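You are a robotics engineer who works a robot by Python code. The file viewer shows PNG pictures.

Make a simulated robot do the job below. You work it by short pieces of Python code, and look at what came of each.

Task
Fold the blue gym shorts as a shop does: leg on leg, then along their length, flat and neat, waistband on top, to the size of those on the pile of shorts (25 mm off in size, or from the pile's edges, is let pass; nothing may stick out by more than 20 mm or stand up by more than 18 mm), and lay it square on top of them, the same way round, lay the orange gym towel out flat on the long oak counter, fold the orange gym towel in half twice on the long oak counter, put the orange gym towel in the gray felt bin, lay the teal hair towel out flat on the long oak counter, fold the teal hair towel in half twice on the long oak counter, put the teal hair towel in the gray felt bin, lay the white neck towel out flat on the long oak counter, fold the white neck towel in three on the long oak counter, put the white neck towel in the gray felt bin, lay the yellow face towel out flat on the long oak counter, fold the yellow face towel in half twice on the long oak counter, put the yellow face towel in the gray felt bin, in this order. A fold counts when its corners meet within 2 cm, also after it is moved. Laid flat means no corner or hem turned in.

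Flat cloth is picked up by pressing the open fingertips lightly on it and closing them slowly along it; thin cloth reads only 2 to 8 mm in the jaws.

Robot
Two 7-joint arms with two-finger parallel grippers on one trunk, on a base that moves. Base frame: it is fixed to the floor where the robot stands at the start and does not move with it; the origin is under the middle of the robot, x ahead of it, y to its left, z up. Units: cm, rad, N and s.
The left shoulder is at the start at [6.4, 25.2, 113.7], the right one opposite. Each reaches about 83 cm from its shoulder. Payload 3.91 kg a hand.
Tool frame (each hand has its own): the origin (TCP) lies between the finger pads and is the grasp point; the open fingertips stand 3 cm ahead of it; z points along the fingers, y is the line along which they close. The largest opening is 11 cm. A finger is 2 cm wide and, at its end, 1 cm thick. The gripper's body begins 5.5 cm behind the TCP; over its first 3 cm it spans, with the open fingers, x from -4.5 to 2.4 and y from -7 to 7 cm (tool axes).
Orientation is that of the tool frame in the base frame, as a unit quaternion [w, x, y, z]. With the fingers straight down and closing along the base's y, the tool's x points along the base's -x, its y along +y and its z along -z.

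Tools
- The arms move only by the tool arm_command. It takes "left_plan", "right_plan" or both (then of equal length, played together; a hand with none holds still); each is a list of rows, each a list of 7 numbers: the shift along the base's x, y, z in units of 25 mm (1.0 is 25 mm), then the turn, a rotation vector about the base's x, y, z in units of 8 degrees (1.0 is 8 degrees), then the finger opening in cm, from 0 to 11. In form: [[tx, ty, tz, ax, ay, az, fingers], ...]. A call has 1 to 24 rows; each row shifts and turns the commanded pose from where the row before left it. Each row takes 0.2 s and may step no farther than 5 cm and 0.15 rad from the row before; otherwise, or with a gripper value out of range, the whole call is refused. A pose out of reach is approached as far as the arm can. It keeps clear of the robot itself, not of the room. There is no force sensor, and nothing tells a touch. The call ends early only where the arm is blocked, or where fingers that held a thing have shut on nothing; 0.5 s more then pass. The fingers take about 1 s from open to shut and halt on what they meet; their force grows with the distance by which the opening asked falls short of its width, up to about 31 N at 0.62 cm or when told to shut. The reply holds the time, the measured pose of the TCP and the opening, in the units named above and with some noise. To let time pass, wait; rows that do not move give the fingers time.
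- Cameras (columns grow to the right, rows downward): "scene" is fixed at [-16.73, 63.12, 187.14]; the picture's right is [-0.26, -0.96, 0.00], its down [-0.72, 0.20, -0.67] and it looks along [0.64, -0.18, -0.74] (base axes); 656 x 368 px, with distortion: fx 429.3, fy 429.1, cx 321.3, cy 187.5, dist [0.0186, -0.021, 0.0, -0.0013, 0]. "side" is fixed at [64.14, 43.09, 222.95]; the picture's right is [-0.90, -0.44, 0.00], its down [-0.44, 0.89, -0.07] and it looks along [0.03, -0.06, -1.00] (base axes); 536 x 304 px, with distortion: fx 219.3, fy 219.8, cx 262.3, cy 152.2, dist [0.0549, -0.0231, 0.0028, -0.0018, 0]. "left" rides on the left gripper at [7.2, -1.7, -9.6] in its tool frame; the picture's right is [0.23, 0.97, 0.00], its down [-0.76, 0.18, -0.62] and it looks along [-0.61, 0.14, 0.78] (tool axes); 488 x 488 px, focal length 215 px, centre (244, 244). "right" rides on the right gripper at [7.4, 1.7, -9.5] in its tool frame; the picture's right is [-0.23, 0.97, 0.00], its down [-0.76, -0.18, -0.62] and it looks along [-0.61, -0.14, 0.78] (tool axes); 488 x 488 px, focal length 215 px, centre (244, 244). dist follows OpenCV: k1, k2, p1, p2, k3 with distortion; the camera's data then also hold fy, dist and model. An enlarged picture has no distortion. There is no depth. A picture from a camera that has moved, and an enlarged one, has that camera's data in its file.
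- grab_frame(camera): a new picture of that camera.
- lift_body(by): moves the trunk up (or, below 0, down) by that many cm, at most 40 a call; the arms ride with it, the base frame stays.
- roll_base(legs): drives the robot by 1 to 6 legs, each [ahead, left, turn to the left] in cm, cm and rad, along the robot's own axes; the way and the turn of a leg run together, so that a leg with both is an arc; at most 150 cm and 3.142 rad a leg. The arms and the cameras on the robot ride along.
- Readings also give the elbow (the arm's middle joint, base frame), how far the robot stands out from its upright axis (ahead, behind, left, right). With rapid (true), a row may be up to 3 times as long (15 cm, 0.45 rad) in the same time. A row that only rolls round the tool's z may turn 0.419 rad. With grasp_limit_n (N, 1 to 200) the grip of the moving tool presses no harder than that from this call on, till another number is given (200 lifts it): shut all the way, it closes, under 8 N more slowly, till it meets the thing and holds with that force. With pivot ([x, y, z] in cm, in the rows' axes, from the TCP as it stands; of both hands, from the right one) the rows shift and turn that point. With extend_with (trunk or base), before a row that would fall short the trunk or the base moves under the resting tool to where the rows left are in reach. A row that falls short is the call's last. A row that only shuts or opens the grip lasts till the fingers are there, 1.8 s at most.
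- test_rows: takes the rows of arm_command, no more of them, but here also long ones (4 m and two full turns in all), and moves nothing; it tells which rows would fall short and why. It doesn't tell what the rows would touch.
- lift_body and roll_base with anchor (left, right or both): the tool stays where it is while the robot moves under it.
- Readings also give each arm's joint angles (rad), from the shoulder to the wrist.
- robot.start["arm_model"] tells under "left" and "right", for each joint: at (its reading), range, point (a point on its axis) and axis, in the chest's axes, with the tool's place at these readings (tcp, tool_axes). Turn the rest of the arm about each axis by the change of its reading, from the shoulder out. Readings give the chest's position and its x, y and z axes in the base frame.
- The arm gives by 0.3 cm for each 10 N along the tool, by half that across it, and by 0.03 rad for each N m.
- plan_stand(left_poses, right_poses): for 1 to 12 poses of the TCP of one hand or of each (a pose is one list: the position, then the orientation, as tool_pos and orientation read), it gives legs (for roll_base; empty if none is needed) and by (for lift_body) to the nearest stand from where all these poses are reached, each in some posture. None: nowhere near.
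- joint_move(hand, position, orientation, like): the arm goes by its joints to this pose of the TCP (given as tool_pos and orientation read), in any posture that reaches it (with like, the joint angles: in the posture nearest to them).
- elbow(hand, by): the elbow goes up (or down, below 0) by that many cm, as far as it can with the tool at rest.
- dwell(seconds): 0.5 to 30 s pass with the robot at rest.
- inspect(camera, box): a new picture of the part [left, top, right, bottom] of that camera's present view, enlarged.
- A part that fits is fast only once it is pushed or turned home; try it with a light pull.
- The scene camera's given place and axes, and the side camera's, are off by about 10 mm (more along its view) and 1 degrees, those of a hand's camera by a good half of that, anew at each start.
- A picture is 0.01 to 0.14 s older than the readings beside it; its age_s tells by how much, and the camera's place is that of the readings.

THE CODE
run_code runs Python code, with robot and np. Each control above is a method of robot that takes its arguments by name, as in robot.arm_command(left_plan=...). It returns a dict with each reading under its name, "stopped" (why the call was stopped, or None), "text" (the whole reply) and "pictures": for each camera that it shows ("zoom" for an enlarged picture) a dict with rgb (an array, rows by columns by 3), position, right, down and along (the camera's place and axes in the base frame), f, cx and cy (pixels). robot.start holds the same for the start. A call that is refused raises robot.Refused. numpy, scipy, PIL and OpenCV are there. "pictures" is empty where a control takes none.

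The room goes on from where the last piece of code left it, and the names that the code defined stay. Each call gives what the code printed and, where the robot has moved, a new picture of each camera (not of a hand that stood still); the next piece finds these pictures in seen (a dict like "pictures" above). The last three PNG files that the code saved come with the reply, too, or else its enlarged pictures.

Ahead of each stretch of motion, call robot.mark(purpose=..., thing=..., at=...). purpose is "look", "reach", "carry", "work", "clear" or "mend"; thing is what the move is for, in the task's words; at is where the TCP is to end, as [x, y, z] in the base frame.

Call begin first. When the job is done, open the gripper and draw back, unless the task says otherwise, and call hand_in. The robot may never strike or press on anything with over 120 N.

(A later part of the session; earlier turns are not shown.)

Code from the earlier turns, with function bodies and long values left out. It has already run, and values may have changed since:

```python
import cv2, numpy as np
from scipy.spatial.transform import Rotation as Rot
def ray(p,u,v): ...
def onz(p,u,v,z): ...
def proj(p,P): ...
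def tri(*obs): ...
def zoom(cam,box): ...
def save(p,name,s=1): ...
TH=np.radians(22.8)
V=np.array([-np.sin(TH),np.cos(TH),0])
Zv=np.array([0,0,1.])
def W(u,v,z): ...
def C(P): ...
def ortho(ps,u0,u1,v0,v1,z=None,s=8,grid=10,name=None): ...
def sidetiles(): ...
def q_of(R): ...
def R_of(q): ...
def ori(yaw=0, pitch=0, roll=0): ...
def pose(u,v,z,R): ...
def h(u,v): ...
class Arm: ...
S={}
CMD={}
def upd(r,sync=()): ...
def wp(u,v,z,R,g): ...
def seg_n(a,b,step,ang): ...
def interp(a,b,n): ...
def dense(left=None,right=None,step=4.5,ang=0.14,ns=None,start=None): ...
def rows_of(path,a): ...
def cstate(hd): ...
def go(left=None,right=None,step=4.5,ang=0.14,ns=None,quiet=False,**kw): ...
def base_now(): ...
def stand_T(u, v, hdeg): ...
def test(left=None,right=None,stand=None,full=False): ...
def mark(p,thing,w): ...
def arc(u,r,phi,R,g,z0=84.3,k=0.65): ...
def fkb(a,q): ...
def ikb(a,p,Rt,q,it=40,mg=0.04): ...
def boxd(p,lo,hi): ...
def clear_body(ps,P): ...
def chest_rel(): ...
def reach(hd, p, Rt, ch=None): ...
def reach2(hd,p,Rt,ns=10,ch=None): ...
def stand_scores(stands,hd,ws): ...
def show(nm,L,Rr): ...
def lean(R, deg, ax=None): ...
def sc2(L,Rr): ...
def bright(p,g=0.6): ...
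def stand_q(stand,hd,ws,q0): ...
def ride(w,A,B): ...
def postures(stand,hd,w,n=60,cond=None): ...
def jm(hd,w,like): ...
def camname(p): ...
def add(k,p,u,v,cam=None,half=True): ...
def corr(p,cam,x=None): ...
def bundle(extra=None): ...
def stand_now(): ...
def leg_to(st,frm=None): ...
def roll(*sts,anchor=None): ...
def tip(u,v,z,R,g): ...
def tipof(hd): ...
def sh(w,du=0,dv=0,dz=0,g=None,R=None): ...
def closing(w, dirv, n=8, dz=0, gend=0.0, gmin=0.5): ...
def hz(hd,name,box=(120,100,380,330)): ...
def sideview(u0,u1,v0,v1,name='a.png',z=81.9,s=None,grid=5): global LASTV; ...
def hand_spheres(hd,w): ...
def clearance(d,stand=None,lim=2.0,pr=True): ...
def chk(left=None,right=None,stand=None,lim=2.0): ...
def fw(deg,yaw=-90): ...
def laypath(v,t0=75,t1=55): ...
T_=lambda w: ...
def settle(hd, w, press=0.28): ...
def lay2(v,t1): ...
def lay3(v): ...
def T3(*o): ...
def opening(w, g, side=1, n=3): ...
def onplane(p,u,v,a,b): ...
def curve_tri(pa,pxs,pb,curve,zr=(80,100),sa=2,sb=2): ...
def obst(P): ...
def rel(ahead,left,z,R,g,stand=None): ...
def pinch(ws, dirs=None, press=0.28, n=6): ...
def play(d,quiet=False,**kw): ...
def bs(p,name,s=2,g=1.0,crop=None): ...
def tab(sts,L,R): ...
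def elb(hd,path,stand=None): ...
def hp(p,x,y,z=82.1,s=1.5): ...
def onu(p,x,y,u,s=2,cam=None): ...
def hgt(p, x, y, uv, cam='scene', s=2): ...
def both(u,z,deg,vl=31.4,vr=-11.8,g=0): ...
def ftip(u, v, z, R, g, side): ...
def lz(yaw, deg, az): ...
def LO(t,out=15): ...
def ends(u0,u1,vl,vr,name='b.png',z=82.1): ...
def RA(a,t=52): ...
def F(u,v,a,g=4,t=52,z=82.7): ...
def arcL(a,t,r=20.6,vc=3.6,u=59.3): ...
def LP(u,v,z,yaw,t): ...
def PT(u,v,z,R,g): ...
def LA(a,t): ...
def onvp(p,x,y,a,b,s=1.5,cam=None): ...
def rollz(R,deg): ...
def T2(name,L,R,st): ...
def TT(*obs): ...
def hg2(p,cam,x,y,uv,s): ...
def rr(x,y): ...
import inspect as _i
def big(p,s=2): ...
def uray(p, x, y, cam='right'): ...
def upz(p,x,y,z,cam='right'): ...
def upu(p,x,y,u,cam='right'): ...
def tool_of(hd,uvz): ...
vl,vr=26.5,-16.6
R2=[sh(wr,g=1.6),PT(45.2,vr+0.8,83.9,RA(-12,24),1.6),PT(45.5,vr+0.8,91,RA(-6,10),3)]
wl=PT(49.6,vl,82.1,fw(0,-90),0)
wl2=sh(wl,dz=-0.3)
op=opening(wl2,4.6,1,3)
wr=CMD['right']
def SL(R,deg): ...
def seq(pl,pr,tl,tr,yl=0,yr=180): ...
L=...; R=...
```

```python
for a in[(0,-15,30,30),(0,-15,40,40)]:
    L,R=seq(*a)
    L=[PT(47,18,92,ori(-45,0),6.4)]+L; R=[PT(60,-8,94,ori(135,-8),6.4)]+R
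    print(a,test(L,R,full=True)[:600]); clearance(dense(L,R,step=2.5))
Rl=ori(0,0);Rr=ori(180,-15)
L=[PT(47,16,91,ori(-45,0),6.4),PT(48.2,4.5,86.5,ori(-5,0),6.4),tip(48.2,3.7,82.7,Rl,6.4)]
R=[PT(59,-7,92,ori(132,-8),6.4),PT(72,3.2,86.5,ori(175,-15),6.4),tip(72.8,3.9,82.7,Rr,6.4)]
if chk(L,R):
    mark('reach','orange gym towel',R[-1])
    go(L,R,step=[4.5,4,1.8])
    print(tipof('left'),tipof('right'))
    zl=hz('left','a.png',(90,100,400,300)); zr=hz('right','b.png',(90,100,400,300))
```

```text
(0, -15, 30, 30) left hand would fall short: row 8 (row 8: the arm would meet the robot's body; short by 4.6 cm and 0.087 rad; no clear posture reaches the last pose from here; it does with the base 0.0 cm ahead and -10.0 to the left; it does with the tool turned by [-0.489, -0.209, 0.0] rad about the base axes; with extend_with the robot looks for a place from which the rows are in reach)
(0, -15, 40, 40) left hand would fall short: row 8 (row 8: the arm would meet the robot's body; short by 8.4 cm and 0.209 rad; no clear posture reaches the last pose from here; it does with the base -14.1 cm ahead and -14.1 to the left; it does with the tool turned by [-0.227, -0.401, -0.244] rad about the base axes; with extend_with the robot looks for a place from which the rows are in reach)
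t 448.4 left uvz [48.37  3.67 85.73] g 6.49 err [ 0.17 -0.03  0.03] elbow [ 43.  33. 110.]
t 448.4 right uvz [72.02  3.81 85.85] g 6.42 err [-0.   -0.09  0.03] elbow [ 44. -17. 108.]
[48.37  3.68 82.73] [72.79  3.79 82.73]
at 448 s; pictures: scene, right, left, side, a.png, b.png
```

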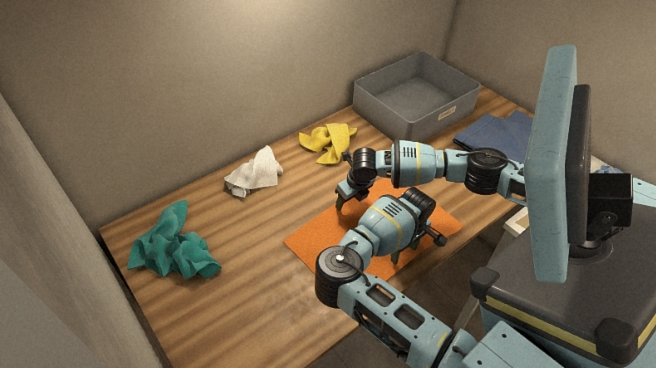

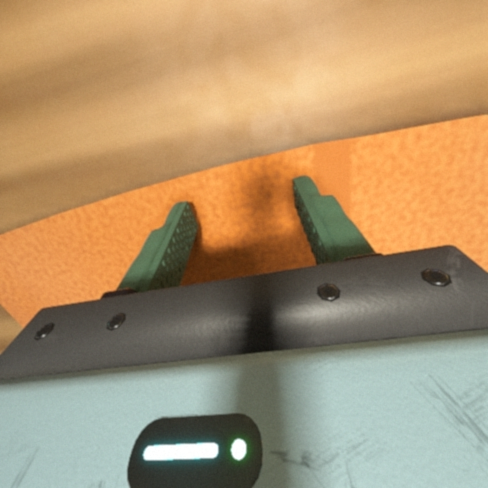

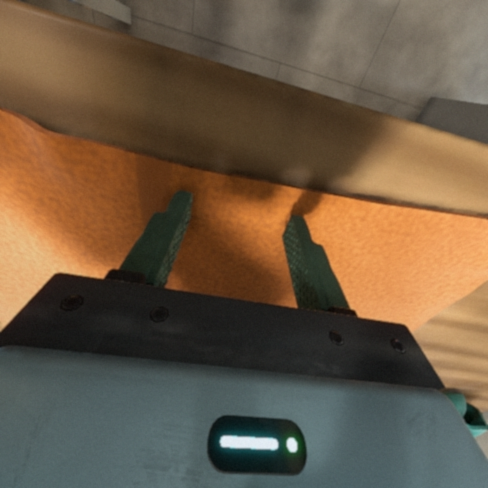

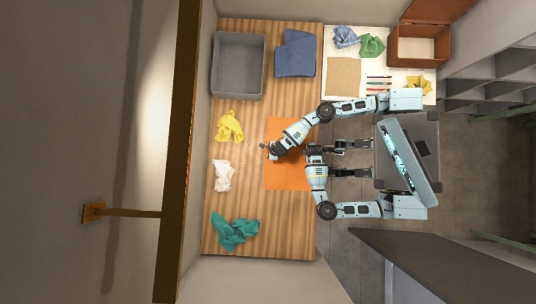

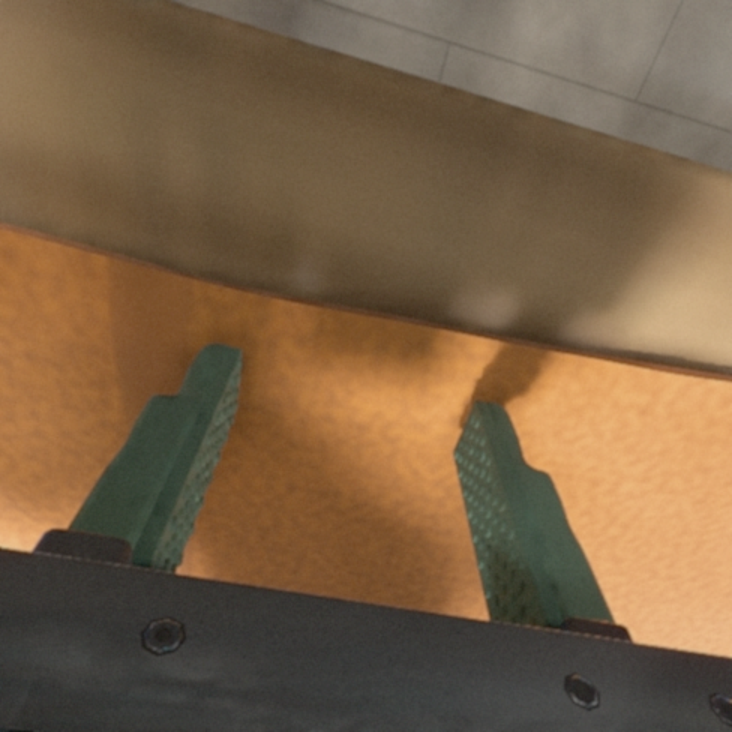

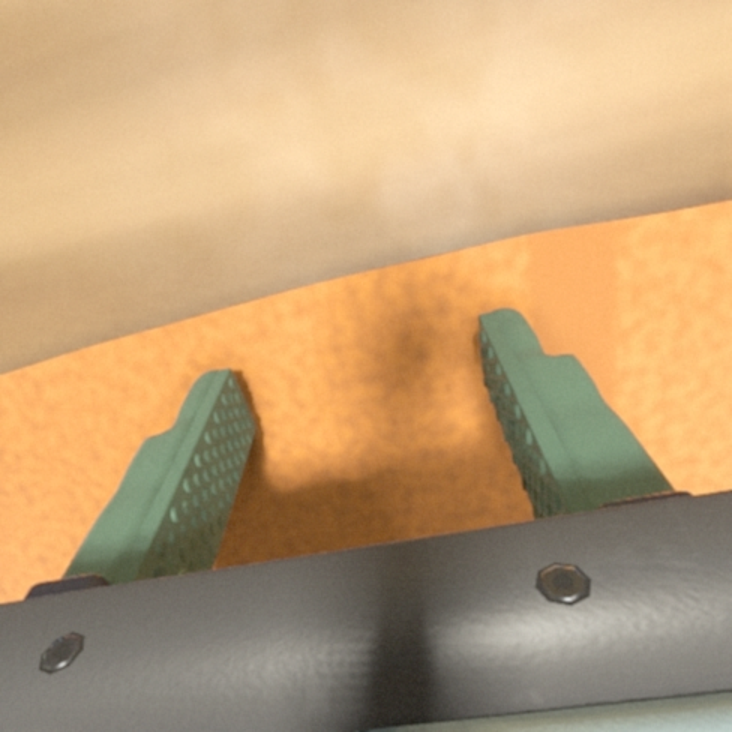

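```python
cl=corr(zl,'left');cr=corr(zr,'right')
print('L tips',hp(cl,241,348,82.73),hp(cl,473,401,82.73),'stripe',hp(cl,110,320,82.15),hp(cl,191,300,82.15),'hem',hp(cl,370,318,82.15))
print('R tips',hp(cr,230,370,83.1),hp(cr,480,315,83.1),'stripe',hp(cr,528,270,82.15),hp(cr,617,270,82.15),'hem',hp(cr,360,272,82.15))
im=LASTV['img']; s=LASTV['s']; print(type(im),s)
a=np.array(im).astype(float)
for u in (47.5,49,60,72.5,73.2):
    y=int((LASTV['u1']-u)*s); row=a[y-2:y+3].mean(0); 
    m=(row[:,0]-row[:,2])/(row[:,0]+1)>0.66
    idx=np.where(m)[0]; g=np.convolve(row[:,0],np.ones(7)/7,'same'); 
    k0=int((40-1)*s);k1=int((40+6)*s); seg=g[k0:k1]; th=(seg.max()+seg.min())/2; st=np.where(seg<th)[0]
    print(u,'ends',40-idx[0]/s,40-(idx[-1]+1)/s,'stripe',40-(k0+st[0])/s,40-(k0+st[-1]+1)/s)
```

```text
L tips [4.75942488e+01 2.94599504e-02] [47.734577    6.73099846] stripe [47.87441939 -3.60320547] [46.81199887 -1.46036063] hem [46.21560047  3.29267566]
R tips [74.06668606  7.04482417] [74.01735084  0.43993462] stripe [74.70987839 -1.03128867] [74.21004205 -3.2056981 ] hem [75.62861497  3.18196573]
<class 'numpy.ndarray'> 15.714285714285714
47.5 ends 26.57272727272727 -19.118181818181824 stripe -1.3636363636363669 -3.527272727272731
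49 ends 26.7 -19.118181818181824 stripe -1.3636363636363669 -4.990909090909092
60 ends 26.954545454545453 -19.24545454545455 stripe -1.1090909090909093 -3.2090909090909108
72.5 ends 27.78181818181818 -19.881818181818183 stripe -1.1090909090909093 -3.2727272727272734
73.2 ends 27.59090909090909 -19.881818181818183 stripe -1.1090909090909093 -4.036363636363639
at 448 s; pictures: none, as the robot has not moved
```

```python
wl=tip(48.05,4.05,81.8,Rl,6.4); wr=tip(72.9,4.4,81.8,Rr,6.4)
mark('reach','orange gym towel',wr)
go([sh(wl,dz=0.5),wl],[sh(wr,dz=0.5),wr],step=1)
pinch({'left':wl,'right':wr})
zl=hz('left','a.png',(90,100,400,300)); zr=hz('right','b.png',(90,100,400,300))
t=sideview(38,85,-30,40,'c.png')
```

```text
t 449.7 left uvz [48.17  4.03 85.  ] g 6.38 err [ 0.12 -0.02  0.2 ] elbow [ 43.  34. 109.]
t 449.7 right uvz [72.16  4.3  85.21] g 6.42 err [ 0.03 -0.1   0.29] elbow [ 44. -15. 108.]
t 458.1 left uvz [48.21  4.06 84.97] g 0.47 err [0.16 0.01 0.25] elbow [ 43.  34. 109.] tip [48.22  4.08 81.97]
t 458.1 right uvz [72.13  4.4  85.25] g 0.46 err [0.01 0.   0.32] elbow [ 44. -16. 107.] tip [72.91  4.4  82.13]
at 458 s; pictures: scene, right, left, side, a.png, b.png, c.png
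```

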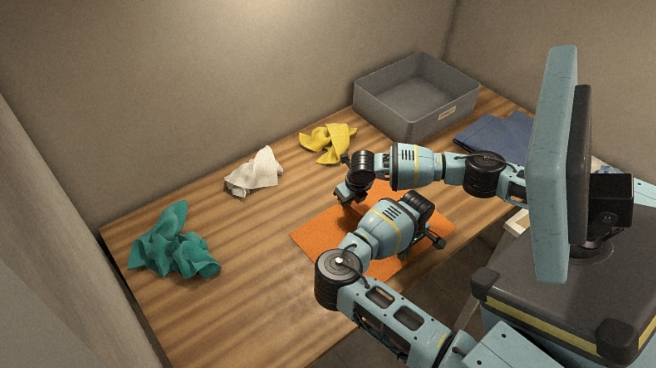

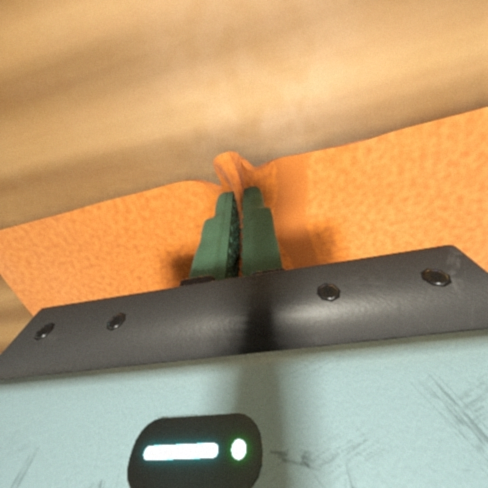

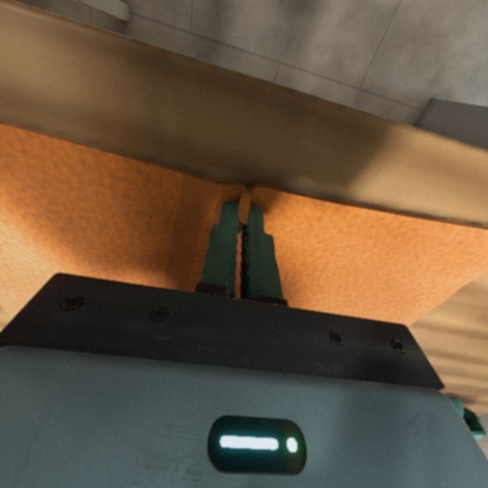

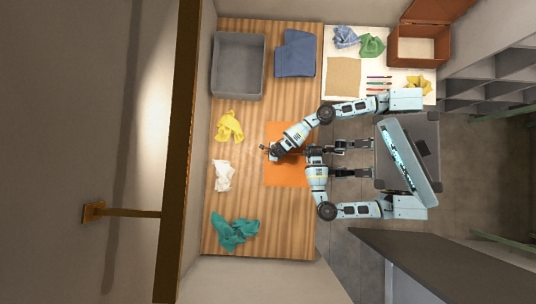

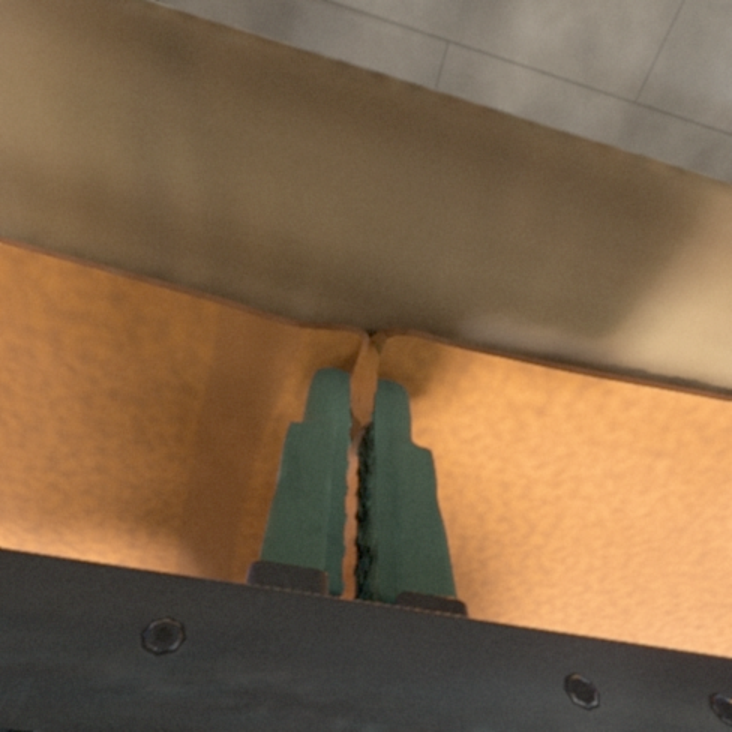

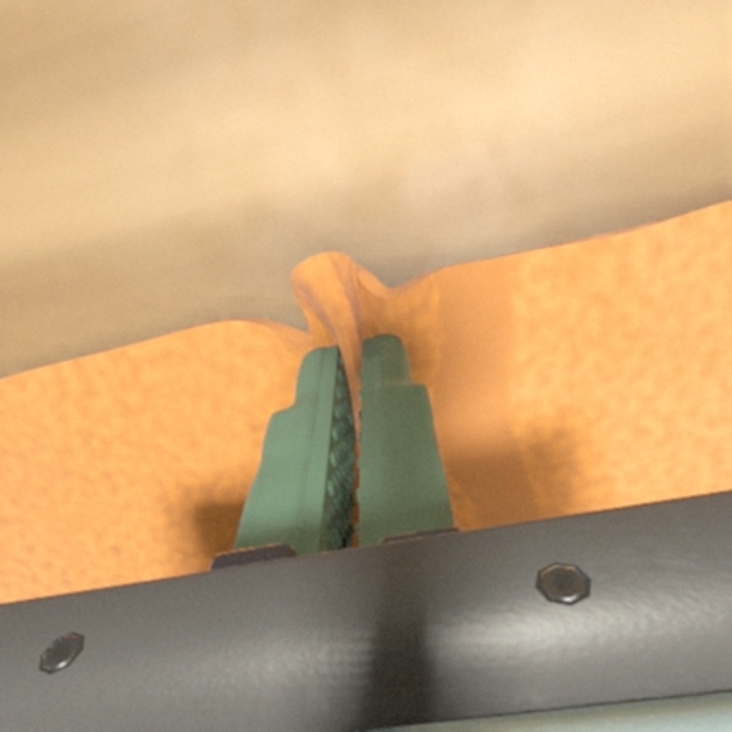

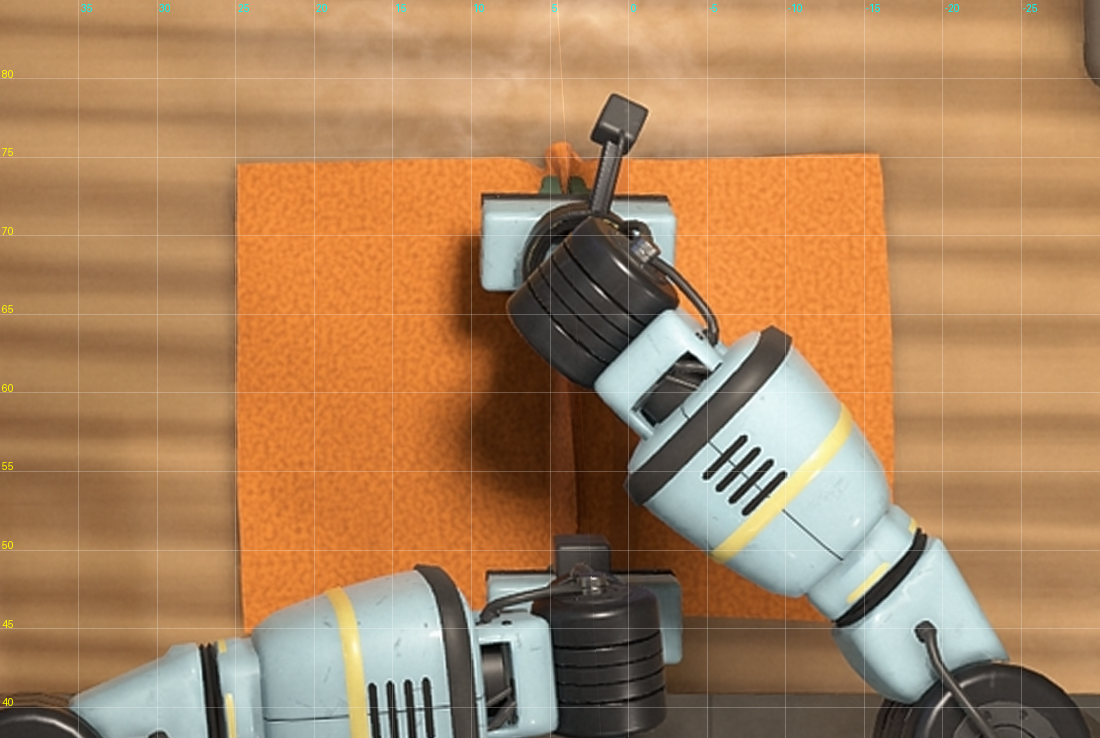

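```python
du=24.9
def pair(u,v,z,tl=0,tr=0,g=0): return PT(u,v,z,SL(Rl,tl),g),PT(u+du,v+0.1,z+0.25,SL(Rr,tr),g)
P=[pair(48.05,4.05,86),pair(47,5.5,97),pair(43,11,104.3),pair(39.5,14.3,104.3)]
L=[p[0] for p in P];R=[p[1] for p in P]
P2=[pair(39.5,14.0,101.8),pair(39.5,11,99.5,3,5),pair(39.5,3,92,9,15),pair(39.5,-4,85.3,14,24),pair(39.5,-7,83.0,15,25)]
if chk(L+[p[0] for p in P2],R+[p[1] for p in P2]):
    mark('work','orange gym towel',R[-1])
    go(L,R,step=[2,3,3,2])
    p2=zoom('scene',(270,130,470,300)); bs(p2,'a.png',2,1.2)
```

```text
t 461.4 left uvz [ 39.72  14.35 107.43] g 0.46 err [0.22 0.05 0.13] elbow [ 38.  45. 121.]
t 461.4 right uvz [ 63.63  14.41 107.46] g 0.46 err [0.   0.01 0.01] elbow [ 43. -11. 120.]
at 461 s; pictures: scene, right, left, side, a.png
```

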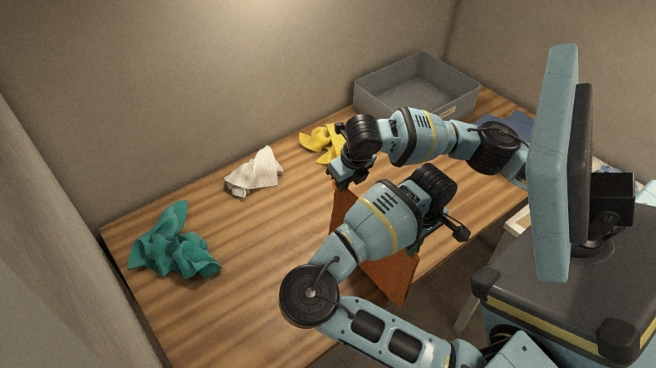

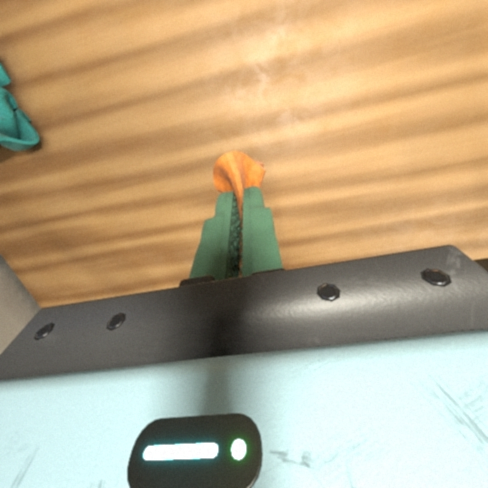

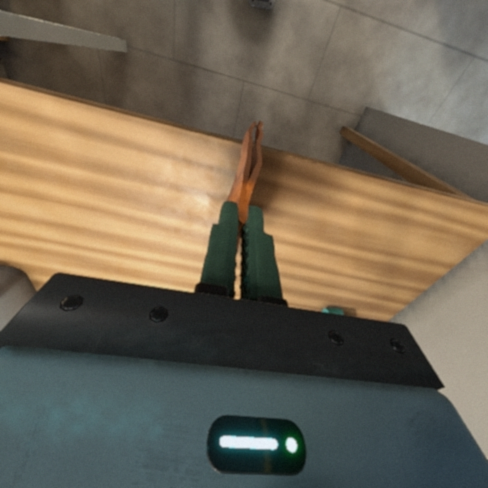

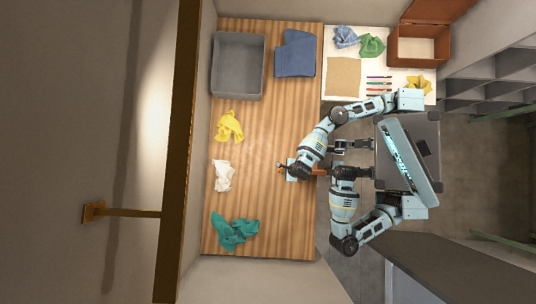

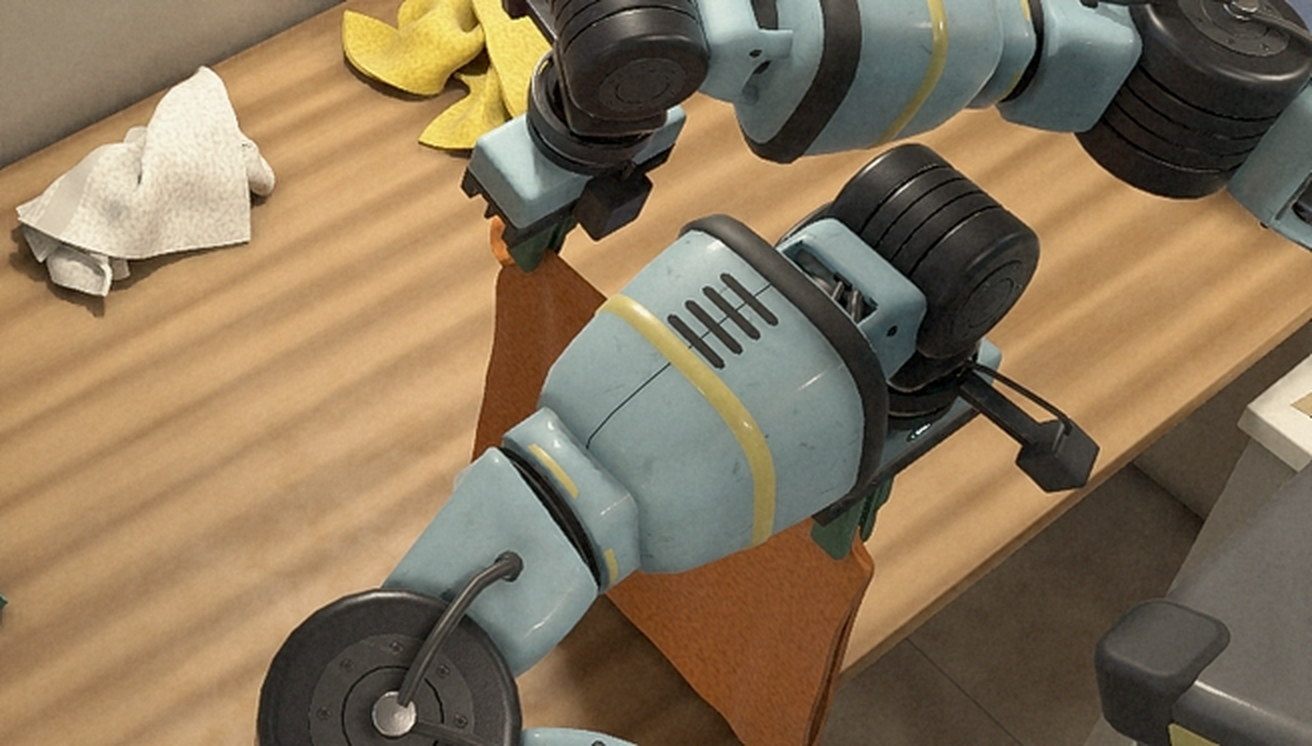

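```python
P2=[pair(39.4,12.6,102.2,1,2),pair(39.4,3,92.3,9,15),pair(39.4,-4,85.3,14,24),pair(39.4,-7,82.9,15,25)]
L=[p[0] for p in P2];R=[p[1] for p in P2]
if chk(L,R):
    mark('work','orange gym towel',R[-1])
    go(L,R,step=[1.6,2.6,2.6,1.5])
    p2=zoom('scene',(310,170,480,300)); bs(p2,'a.png',2,1.2)
    t=sideview(30,75,-20,25,'b.png',z=82.4)
```

```text
t 467.2 left uvz [39.57 -7.76 85.89] g 0.46 err [0.17 0.01 0.09] elbow [ 41.  17. 111.]
t 467.2 right uvz [63.52 -8.17 85.8 ] g 0.46 err [-0.01 -0.05  0.02] elbow [ 39. -39. 104.]
at 467 s; pictures: scene, right, left, side, a.png, b.png
```

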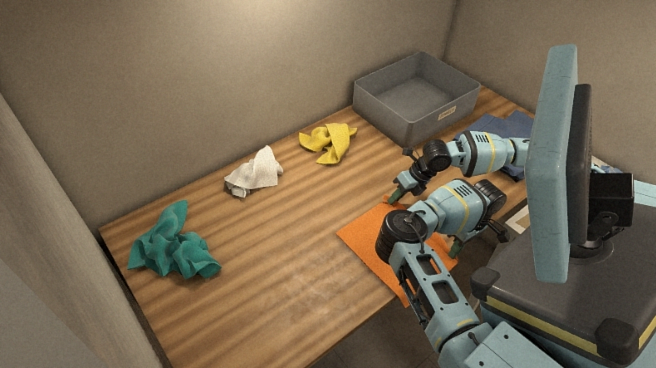

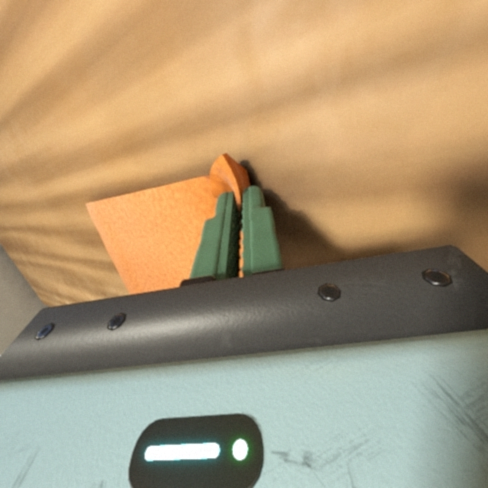

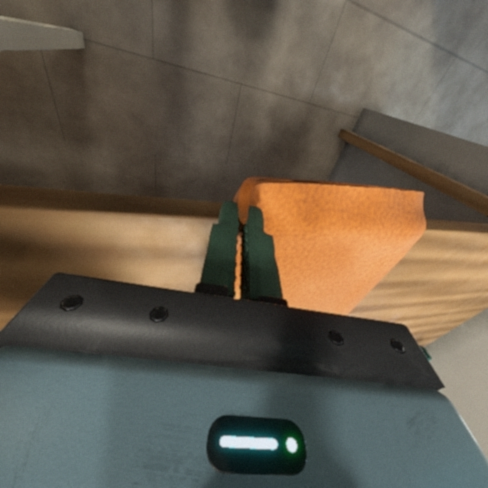

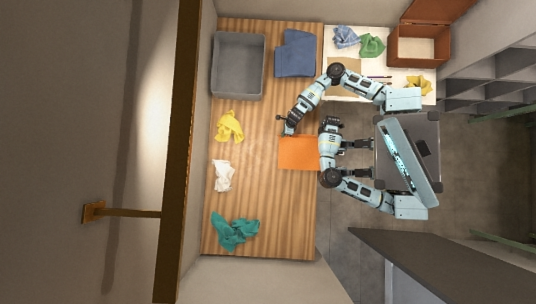

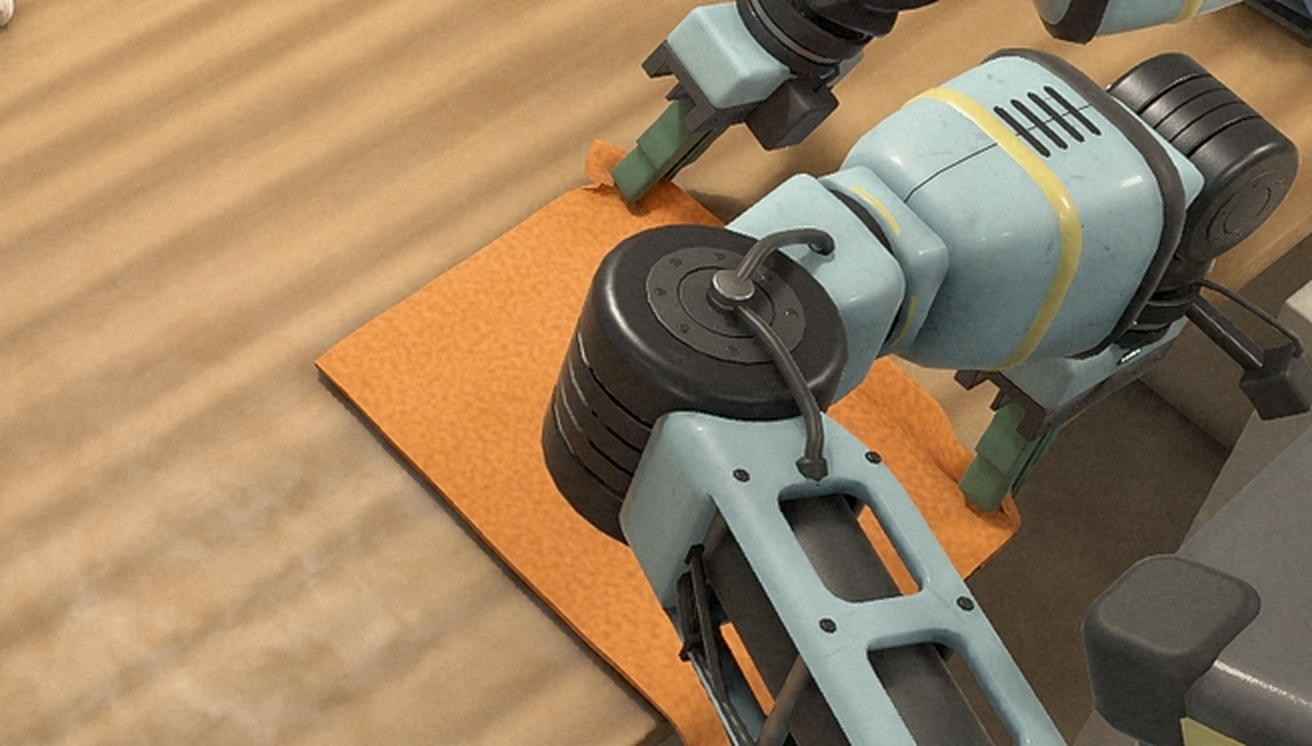

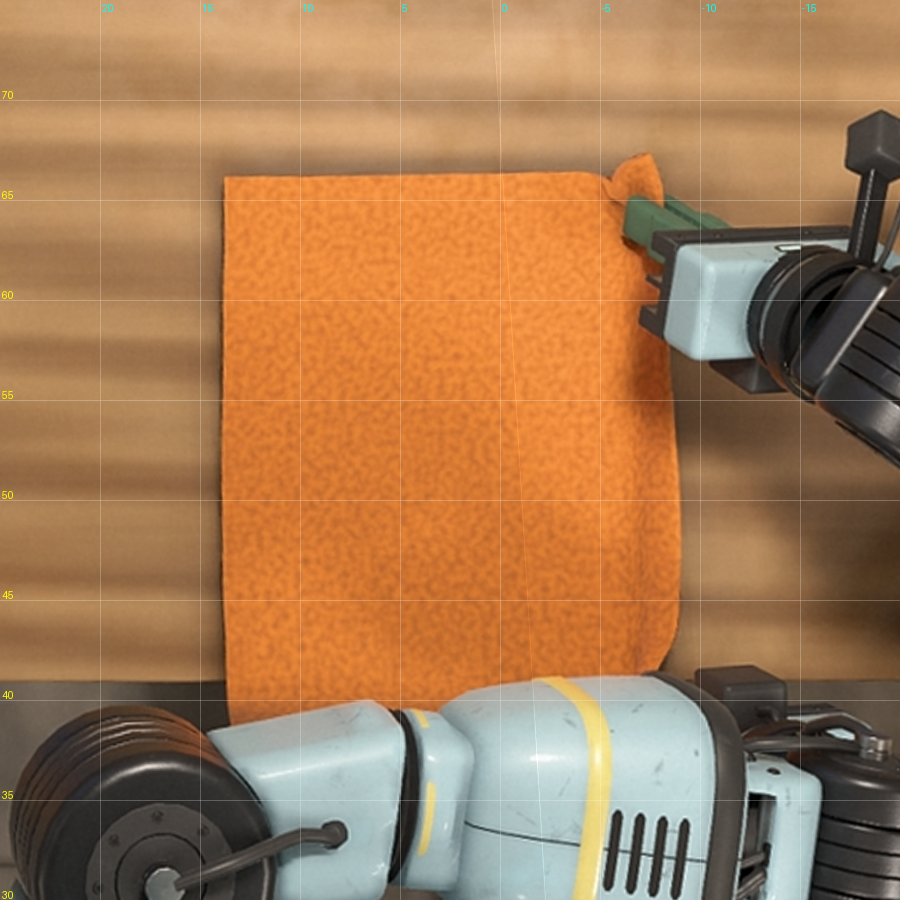

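```python
wl,wr=CMD['left'],CMD['right']
L=[ftip(39.4,-6.9,83.3,SL(Rl,12),3.0,1),ftip(39.4,-9.3,83.5,SL(Rl,4),3.0,1),ftip(39.0,-8,89,ori(-10,0),4.0,1)]
R=[ftip(64.3,-6.8,83.7,SL(Rr,22),3.0,-1),ftip(64.3,-10,83.7,SL(Rr,15),3.0,-1),ftip(62,-11,90,ori(165,-10),4.0,-1)]
print(chk(L,R))
for t in (30,40,50):
    L2=L+[PT(36,5,90,lean(ori(-50,0),t*.6),4),PT(40,11.3,82.5,fw(t,-90),4)]; R2=R+[PT(45,-9,92,lean(ori(120,0),t*.5),4),PT(40,-7.3,82.5,fw(t,90),4)]
    print(t,test(L2,R2,full=True)[:700])
print(S['trunk travel left (down, up)'],C(S['chest position']))
```

```text
True
30 every row is in reach
40 right hand would fall short: row 5 (row 5: joint 4 at its end (1 is at the shoulder); short by 7.1 cm and 0.367 rad; the last pose is in reach with the trunk moved by 5.0 cm; with extend_with the robot looks for a place from which the rows are in reach)
50 right hand would fall short: row 5 (row 5: joint 4 at its end (1 is at the shoulder); short by 9.9 cm and 0.559 rad; the last pose is in reach with the trunk moved by 5.0 cm; with extend_with the robot looks for a place from which the rows are in reach)
[-39.9, 11.5] [  9.05351383   3.06078215 114.48      ]
at 467 s; pictures: scene, side
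```

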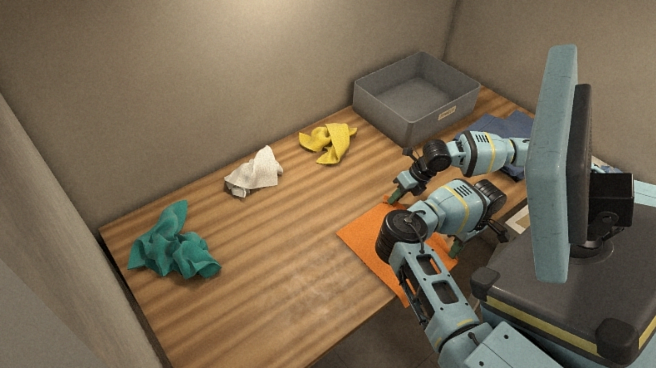

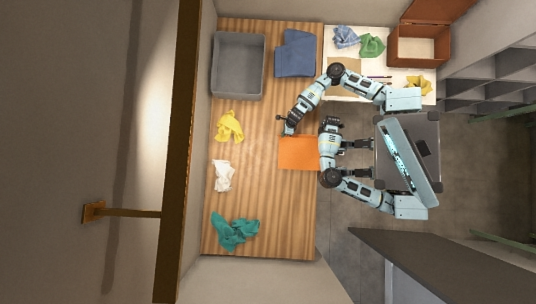

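```python
L3=L+[PT(37,8,92,lean(ori(-65,0),15),4)]; R3=R+[PT(42,-13,93,lean(ori(105,0),12),4)]
if chk(L3,R3):
    mark('clear','orange gym towel',R3[-1])
    go(L3,R3,step=[1,1.5,3,4],ns=[3,2,2,0])
    p2=zoom('scene',(310,180,490,320)); bs(p2,'a.png',2,1.2)
    t=sideview(30,75,-20,25,'b.png',z=82.4)
```

```text
t 471.3 left uvz [36.35  7.92 94.94] g 4.00 err [ 0.13 -0.08  0.04] elbow [ 42.  37. 118.]
t 471.3 right uvz [ 41.41 -13.05  95.94] g 3.98 err [ 0.03 -0.05  0.01] elbow [ 37. -44. 110.]
at 471 s; pictures: scene, right, left, side, a.png, b.png
```

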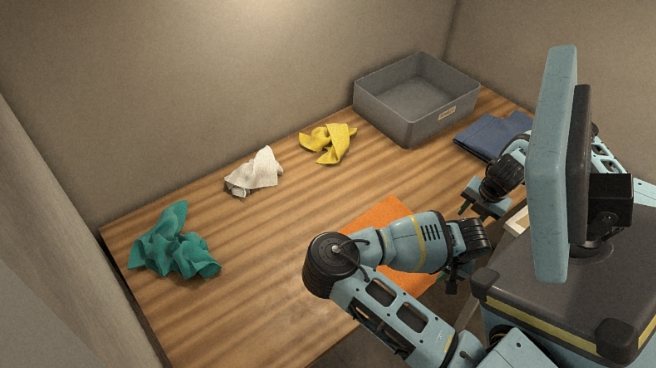

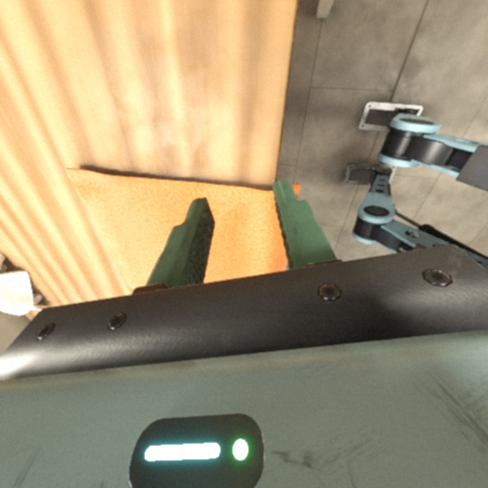

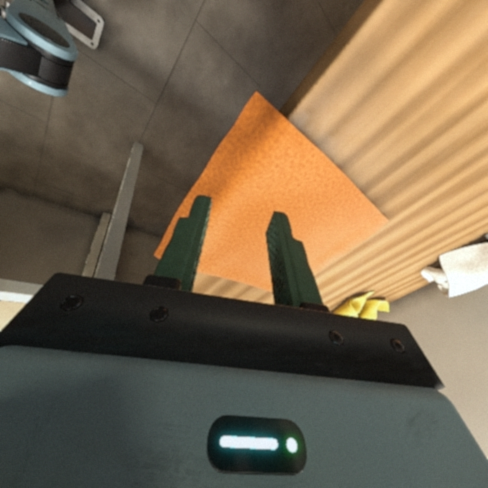

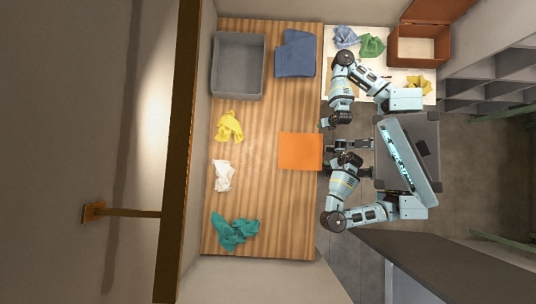

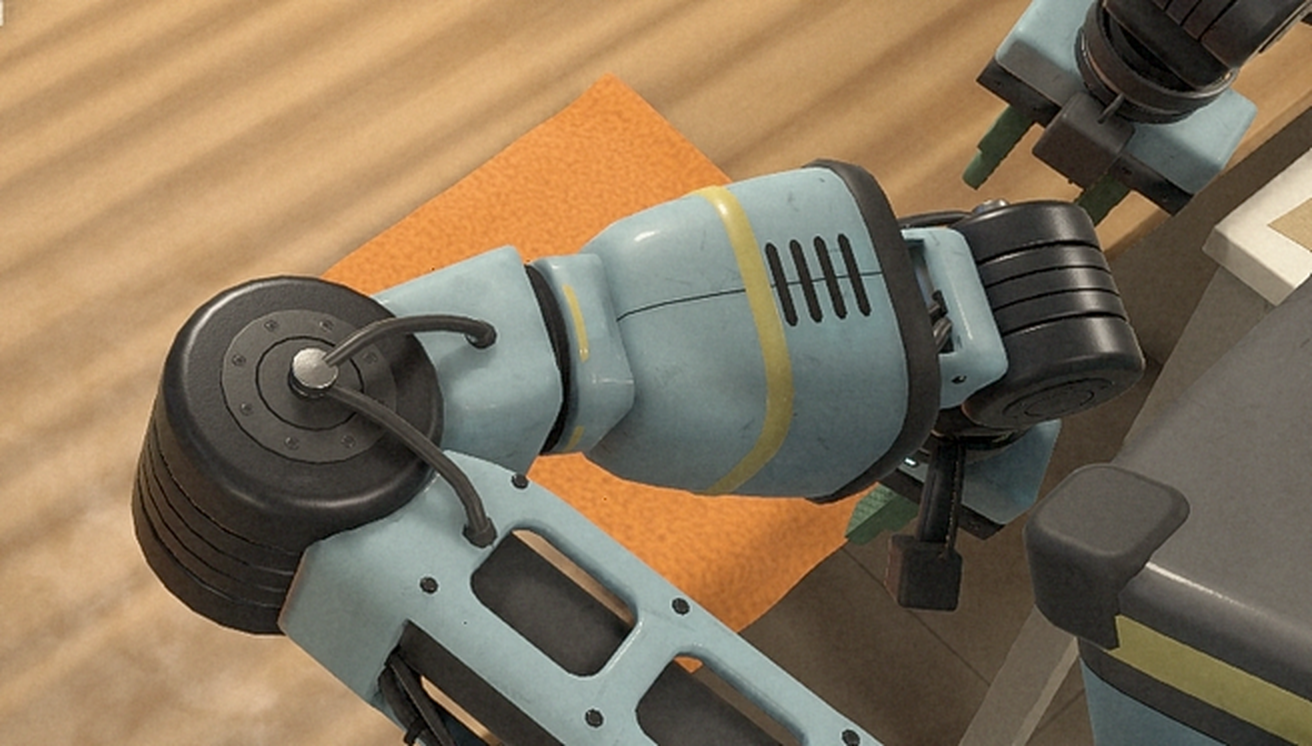

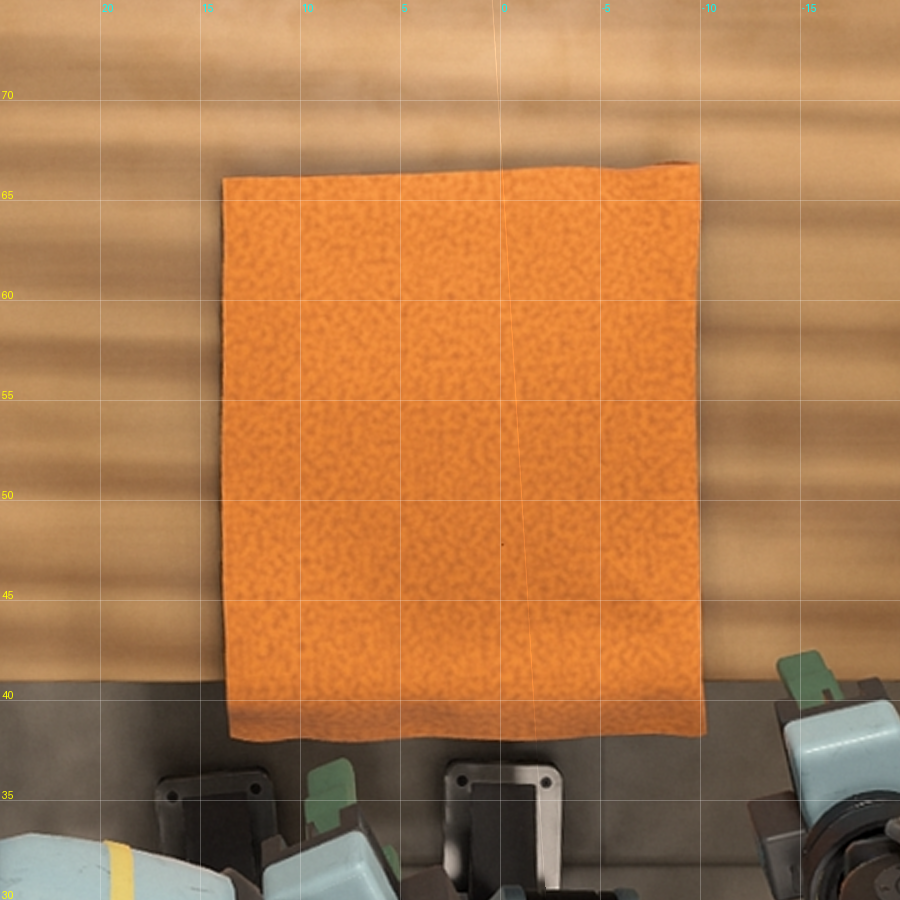

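```python
zl=hz('left','a.png',(190,60,340,210)); zr=hz('right','b.png',(230,130,340,240))
```

```text
at 471 s; pictures: a.png, b.png
```

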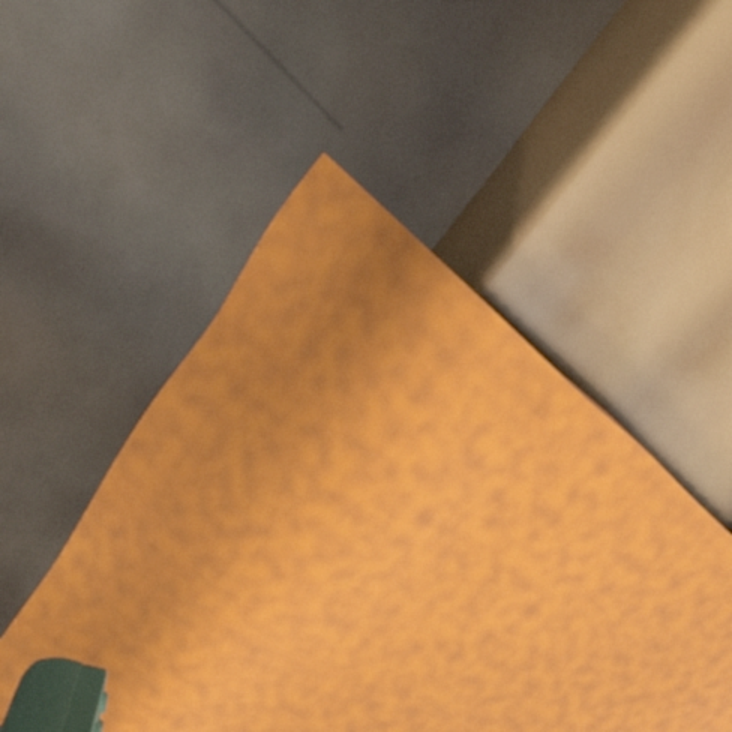

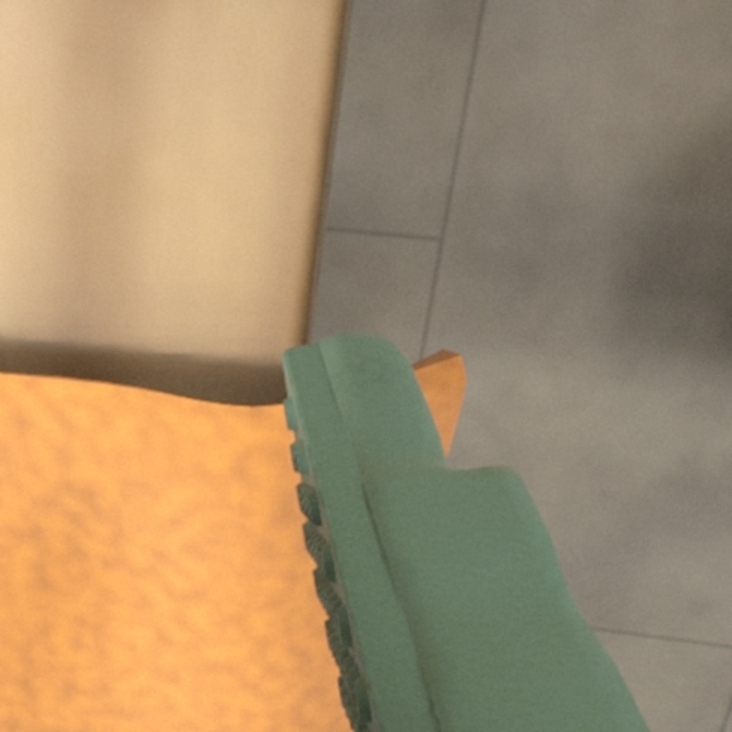

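```python
print('L corner',hg2(zl,'left',325,153,(38.15,13.5),1.5),'edge',hp(corr(zl,'left'),490,280,81.7))
print('R corner',hg2(zr,'right',460,355,(38.25,-10.3),1.5),'edge',hp(corr(zr,'right'),312,300,81.7))
for t in (35,40,45):
  for az in (0,10):
    L2=[PT(37,11,88,LA(-az,t*.8),4),PT(39.5,11.3,81.5,LA(-az,t),4)]; R2=[PT(38,-9,88,RA(az,t*.8),4),PT(39.5,-7.5,81.5,RA(az,t),4)]
    print(t,az,test(L2,R2,full=True)[:400])
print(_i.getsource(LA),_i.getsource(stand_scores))
```

```text
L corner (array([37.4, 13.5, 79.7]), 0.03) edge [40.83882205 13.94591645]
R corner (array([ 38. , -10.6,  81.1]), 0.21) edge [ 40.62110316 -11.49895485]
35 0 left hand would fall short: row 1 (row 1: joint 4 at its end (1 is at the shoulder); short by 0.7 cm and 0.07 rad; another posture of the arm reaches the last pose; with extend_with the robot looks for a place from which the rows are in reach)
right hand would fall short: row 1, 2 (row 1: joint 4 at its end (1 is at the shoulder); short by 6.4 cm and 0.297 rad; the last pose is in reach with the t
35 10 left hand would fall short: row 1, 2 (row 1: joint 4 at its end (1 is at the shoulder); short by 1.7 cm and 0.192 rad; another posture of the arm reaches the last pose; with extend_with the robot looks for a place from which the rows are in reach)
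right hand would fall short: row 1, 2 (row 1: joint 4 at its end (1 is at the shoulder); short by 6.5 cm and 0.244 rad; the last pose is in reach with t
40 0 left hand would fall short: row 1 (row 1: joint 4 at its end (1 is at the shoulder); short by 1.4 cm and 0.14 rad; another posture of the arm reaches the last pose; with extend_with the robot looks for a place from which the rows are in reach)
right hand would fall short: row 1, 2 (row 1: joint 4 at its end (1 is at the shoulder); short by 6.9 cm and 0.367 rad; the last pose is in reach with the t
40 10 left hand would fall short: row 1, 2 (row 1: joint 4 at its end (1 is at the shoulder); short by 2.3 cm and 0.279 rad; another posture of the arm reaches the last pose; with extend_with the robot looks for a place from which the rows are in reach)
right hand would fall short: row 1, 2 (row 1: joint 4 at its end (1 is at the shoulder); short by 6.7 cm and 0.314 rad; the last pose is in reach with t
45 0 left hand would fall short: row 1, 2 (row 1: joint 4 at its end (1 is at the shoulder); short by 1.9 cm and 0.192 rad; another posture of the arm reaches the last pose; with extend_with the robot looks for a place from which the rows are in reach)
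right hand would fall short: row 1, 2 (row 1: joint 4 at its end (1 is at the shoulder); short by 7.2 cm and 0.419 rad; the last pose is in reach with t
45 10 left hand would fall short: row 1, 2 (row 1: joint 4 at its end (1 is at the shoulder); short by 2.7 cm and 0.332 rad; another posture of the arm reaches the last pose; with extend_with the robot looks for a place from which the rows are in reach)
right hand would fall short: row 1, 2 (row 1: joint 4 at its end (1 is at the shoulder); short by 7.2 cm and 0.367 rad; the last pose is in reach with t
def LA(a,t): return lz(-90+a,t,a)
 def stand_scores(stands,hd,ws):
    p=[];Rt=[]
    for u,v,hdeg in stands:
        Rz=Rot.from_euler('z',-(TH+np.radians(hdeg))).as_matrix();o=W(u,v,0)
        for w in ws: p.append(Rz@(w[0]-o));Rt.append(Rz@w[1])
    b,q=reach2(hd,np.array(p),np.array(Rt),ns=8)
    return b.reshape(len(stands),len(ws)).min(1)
at 471 s; pictures: scene, side
```

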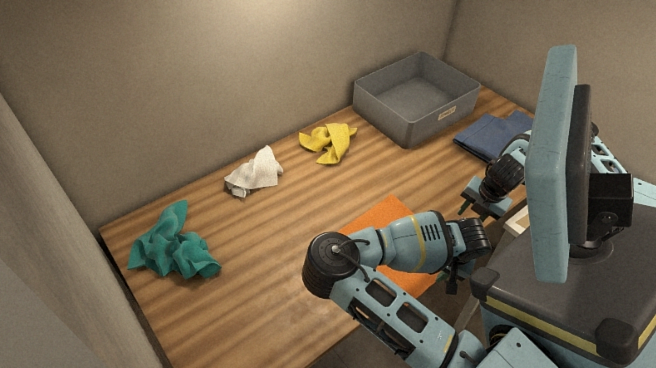

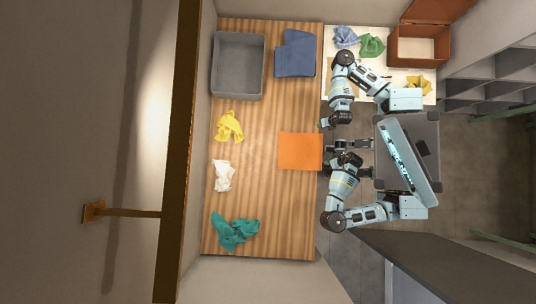

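```python
print(C(np.zeros(3)),np.degrees(TH),S['stands out'])
for t in (45,52,58):
    Lw=[PT(36,11.3,79.5,fw(t,-90),4),PT(40.5,11.3,83,fw(t,-90),0),PT(46,11.3,94,fw(15,-90),0)]
    Rw=[PT(36,-7.5,79.5,fw(t,90),4),PT(40.5,-7.5,83,fw(t,90),0),PT(46,-7.5,94,fw(15,90),0)]
    for su in (0,-3,-6,-9,-12):
        print(t,su,test(Lw,Rw,stand=(su,2.3,0))[:330])
for t in (0,-15,-30):
    for su in (-6,-3,0,4,8,12):
        print('end',t,su,test([PT(62.8,11.3,83.5,fw(t,-90),0)],[PT(62.8,-7.5,83.5,fw(t,90),0)],stand=(su,2.3,0))[:120])
t=sideview(-75,45,-45,65,'a.png',z=60,grid=10)
```

```text
[0. 0. 0.] 22.8 [46.0, 29.0, 39.0, 55.0]
45 0 right hand would fall short: row 1, 2 (row 1: joint 4 at its end (1 is at the shoulder); short by 13.1 cm and 0.489 rad; another posture of the arm reaches the last pose;
45 -3 every row is in reach
45 -6 every row is in reach
45 -9 every row is in reach
45 -12 every row is in reach
52 0 right hand would fall short: row 1, 2 (row 1: joint 4 at its end (1 is at the shoulder); short by 14.4 cm and 0.628 rad; another posture of the arm reaches the last pose;
52 -3 right hand would fall short: row 1 (row 1: joint 4 at its end (1 is at the shoulder); short by 12.8 cm and 0.576 rad; another posture of the arm reaches the last pose; wi
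52 -6 every row is in reach
52 -9 every row is in reach
52 -12 every row is in reach
58 0 right hand would fall short: row 1, 2, 3 (row 1: joint 4 at its end (1 is at the shoulder); short by 15.0 cm and 0.733 rad; another posture of the arm reaches the last po
58 -3 right hand would fall short: row 1, 2 (row 1: joint 4 at its end (1 is at the shoulder); short by 13.9 cm and 0.698 rad; another posture of the arm reaches the last pose;
58 -6 right hand would fall short: row 1 (row 1: joint 4 at its end (1 is at the shoulder); short by 13.0 cm and 0.646 rad; another posture of the arm reaches the last pose; wi
58 -9 every row is in reach
58 -12 every row is in reach
end 0 -6 left hand would fall short: row 1 (row 1: the arm is stretched; short by 0.7 cm and 0.0 rad; the last pose is in reach w
end 0 -3 every row is in reach
end 0 0 every row is in reach
end 0 4 every row is in reach
end 0 8 every row is in reach
end 0 12 every row is in reach
end -15 -6 left hand would fall short: row 1 (row 1: the arm is stretched; short by 5.4 cm and 0.087 rad; no clear posture reaches 
end -15 -3 left hand would fall short: row 1 (row 1: the arm is stretched; short by 2.9 cm and 0.052 rad; the last pose is in reach
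end -15 0 left hand would fall short: row 1 (row 1: the arm is stretched; short by 0.6 cm and 0.017 rad; the last pose is in reach
end -15 4 every row is in reach
end -15 8 every row is in reach
end -15 12 every row is in reach
end -30 -6 left hand would fall short: row 1 (row 1: the arm is stretched; short by 9.2 cm and 0.192 rad; no clear posture reaches 
end -30 -3 left hand would fall short: row 1 (row 1: the arm is stretched; short by 6.8 cm and 0.157 rad; no clear posture reaches 
end -30 0 left hand would fall short: row 1 (row 1: the arm is stretched; short by 4.6 cm and 0.122 rad; no clear posture reaches 
end -30 4 left hand would fall short: row 1 (row 1: the arm is stretched; short by 1.6 cm and 0.035 rad; the last pose is in reach
end -30 8 every row is in reach
end -30 12 every row is in reach
at 471 s; pictures: scene, side, a.png
```

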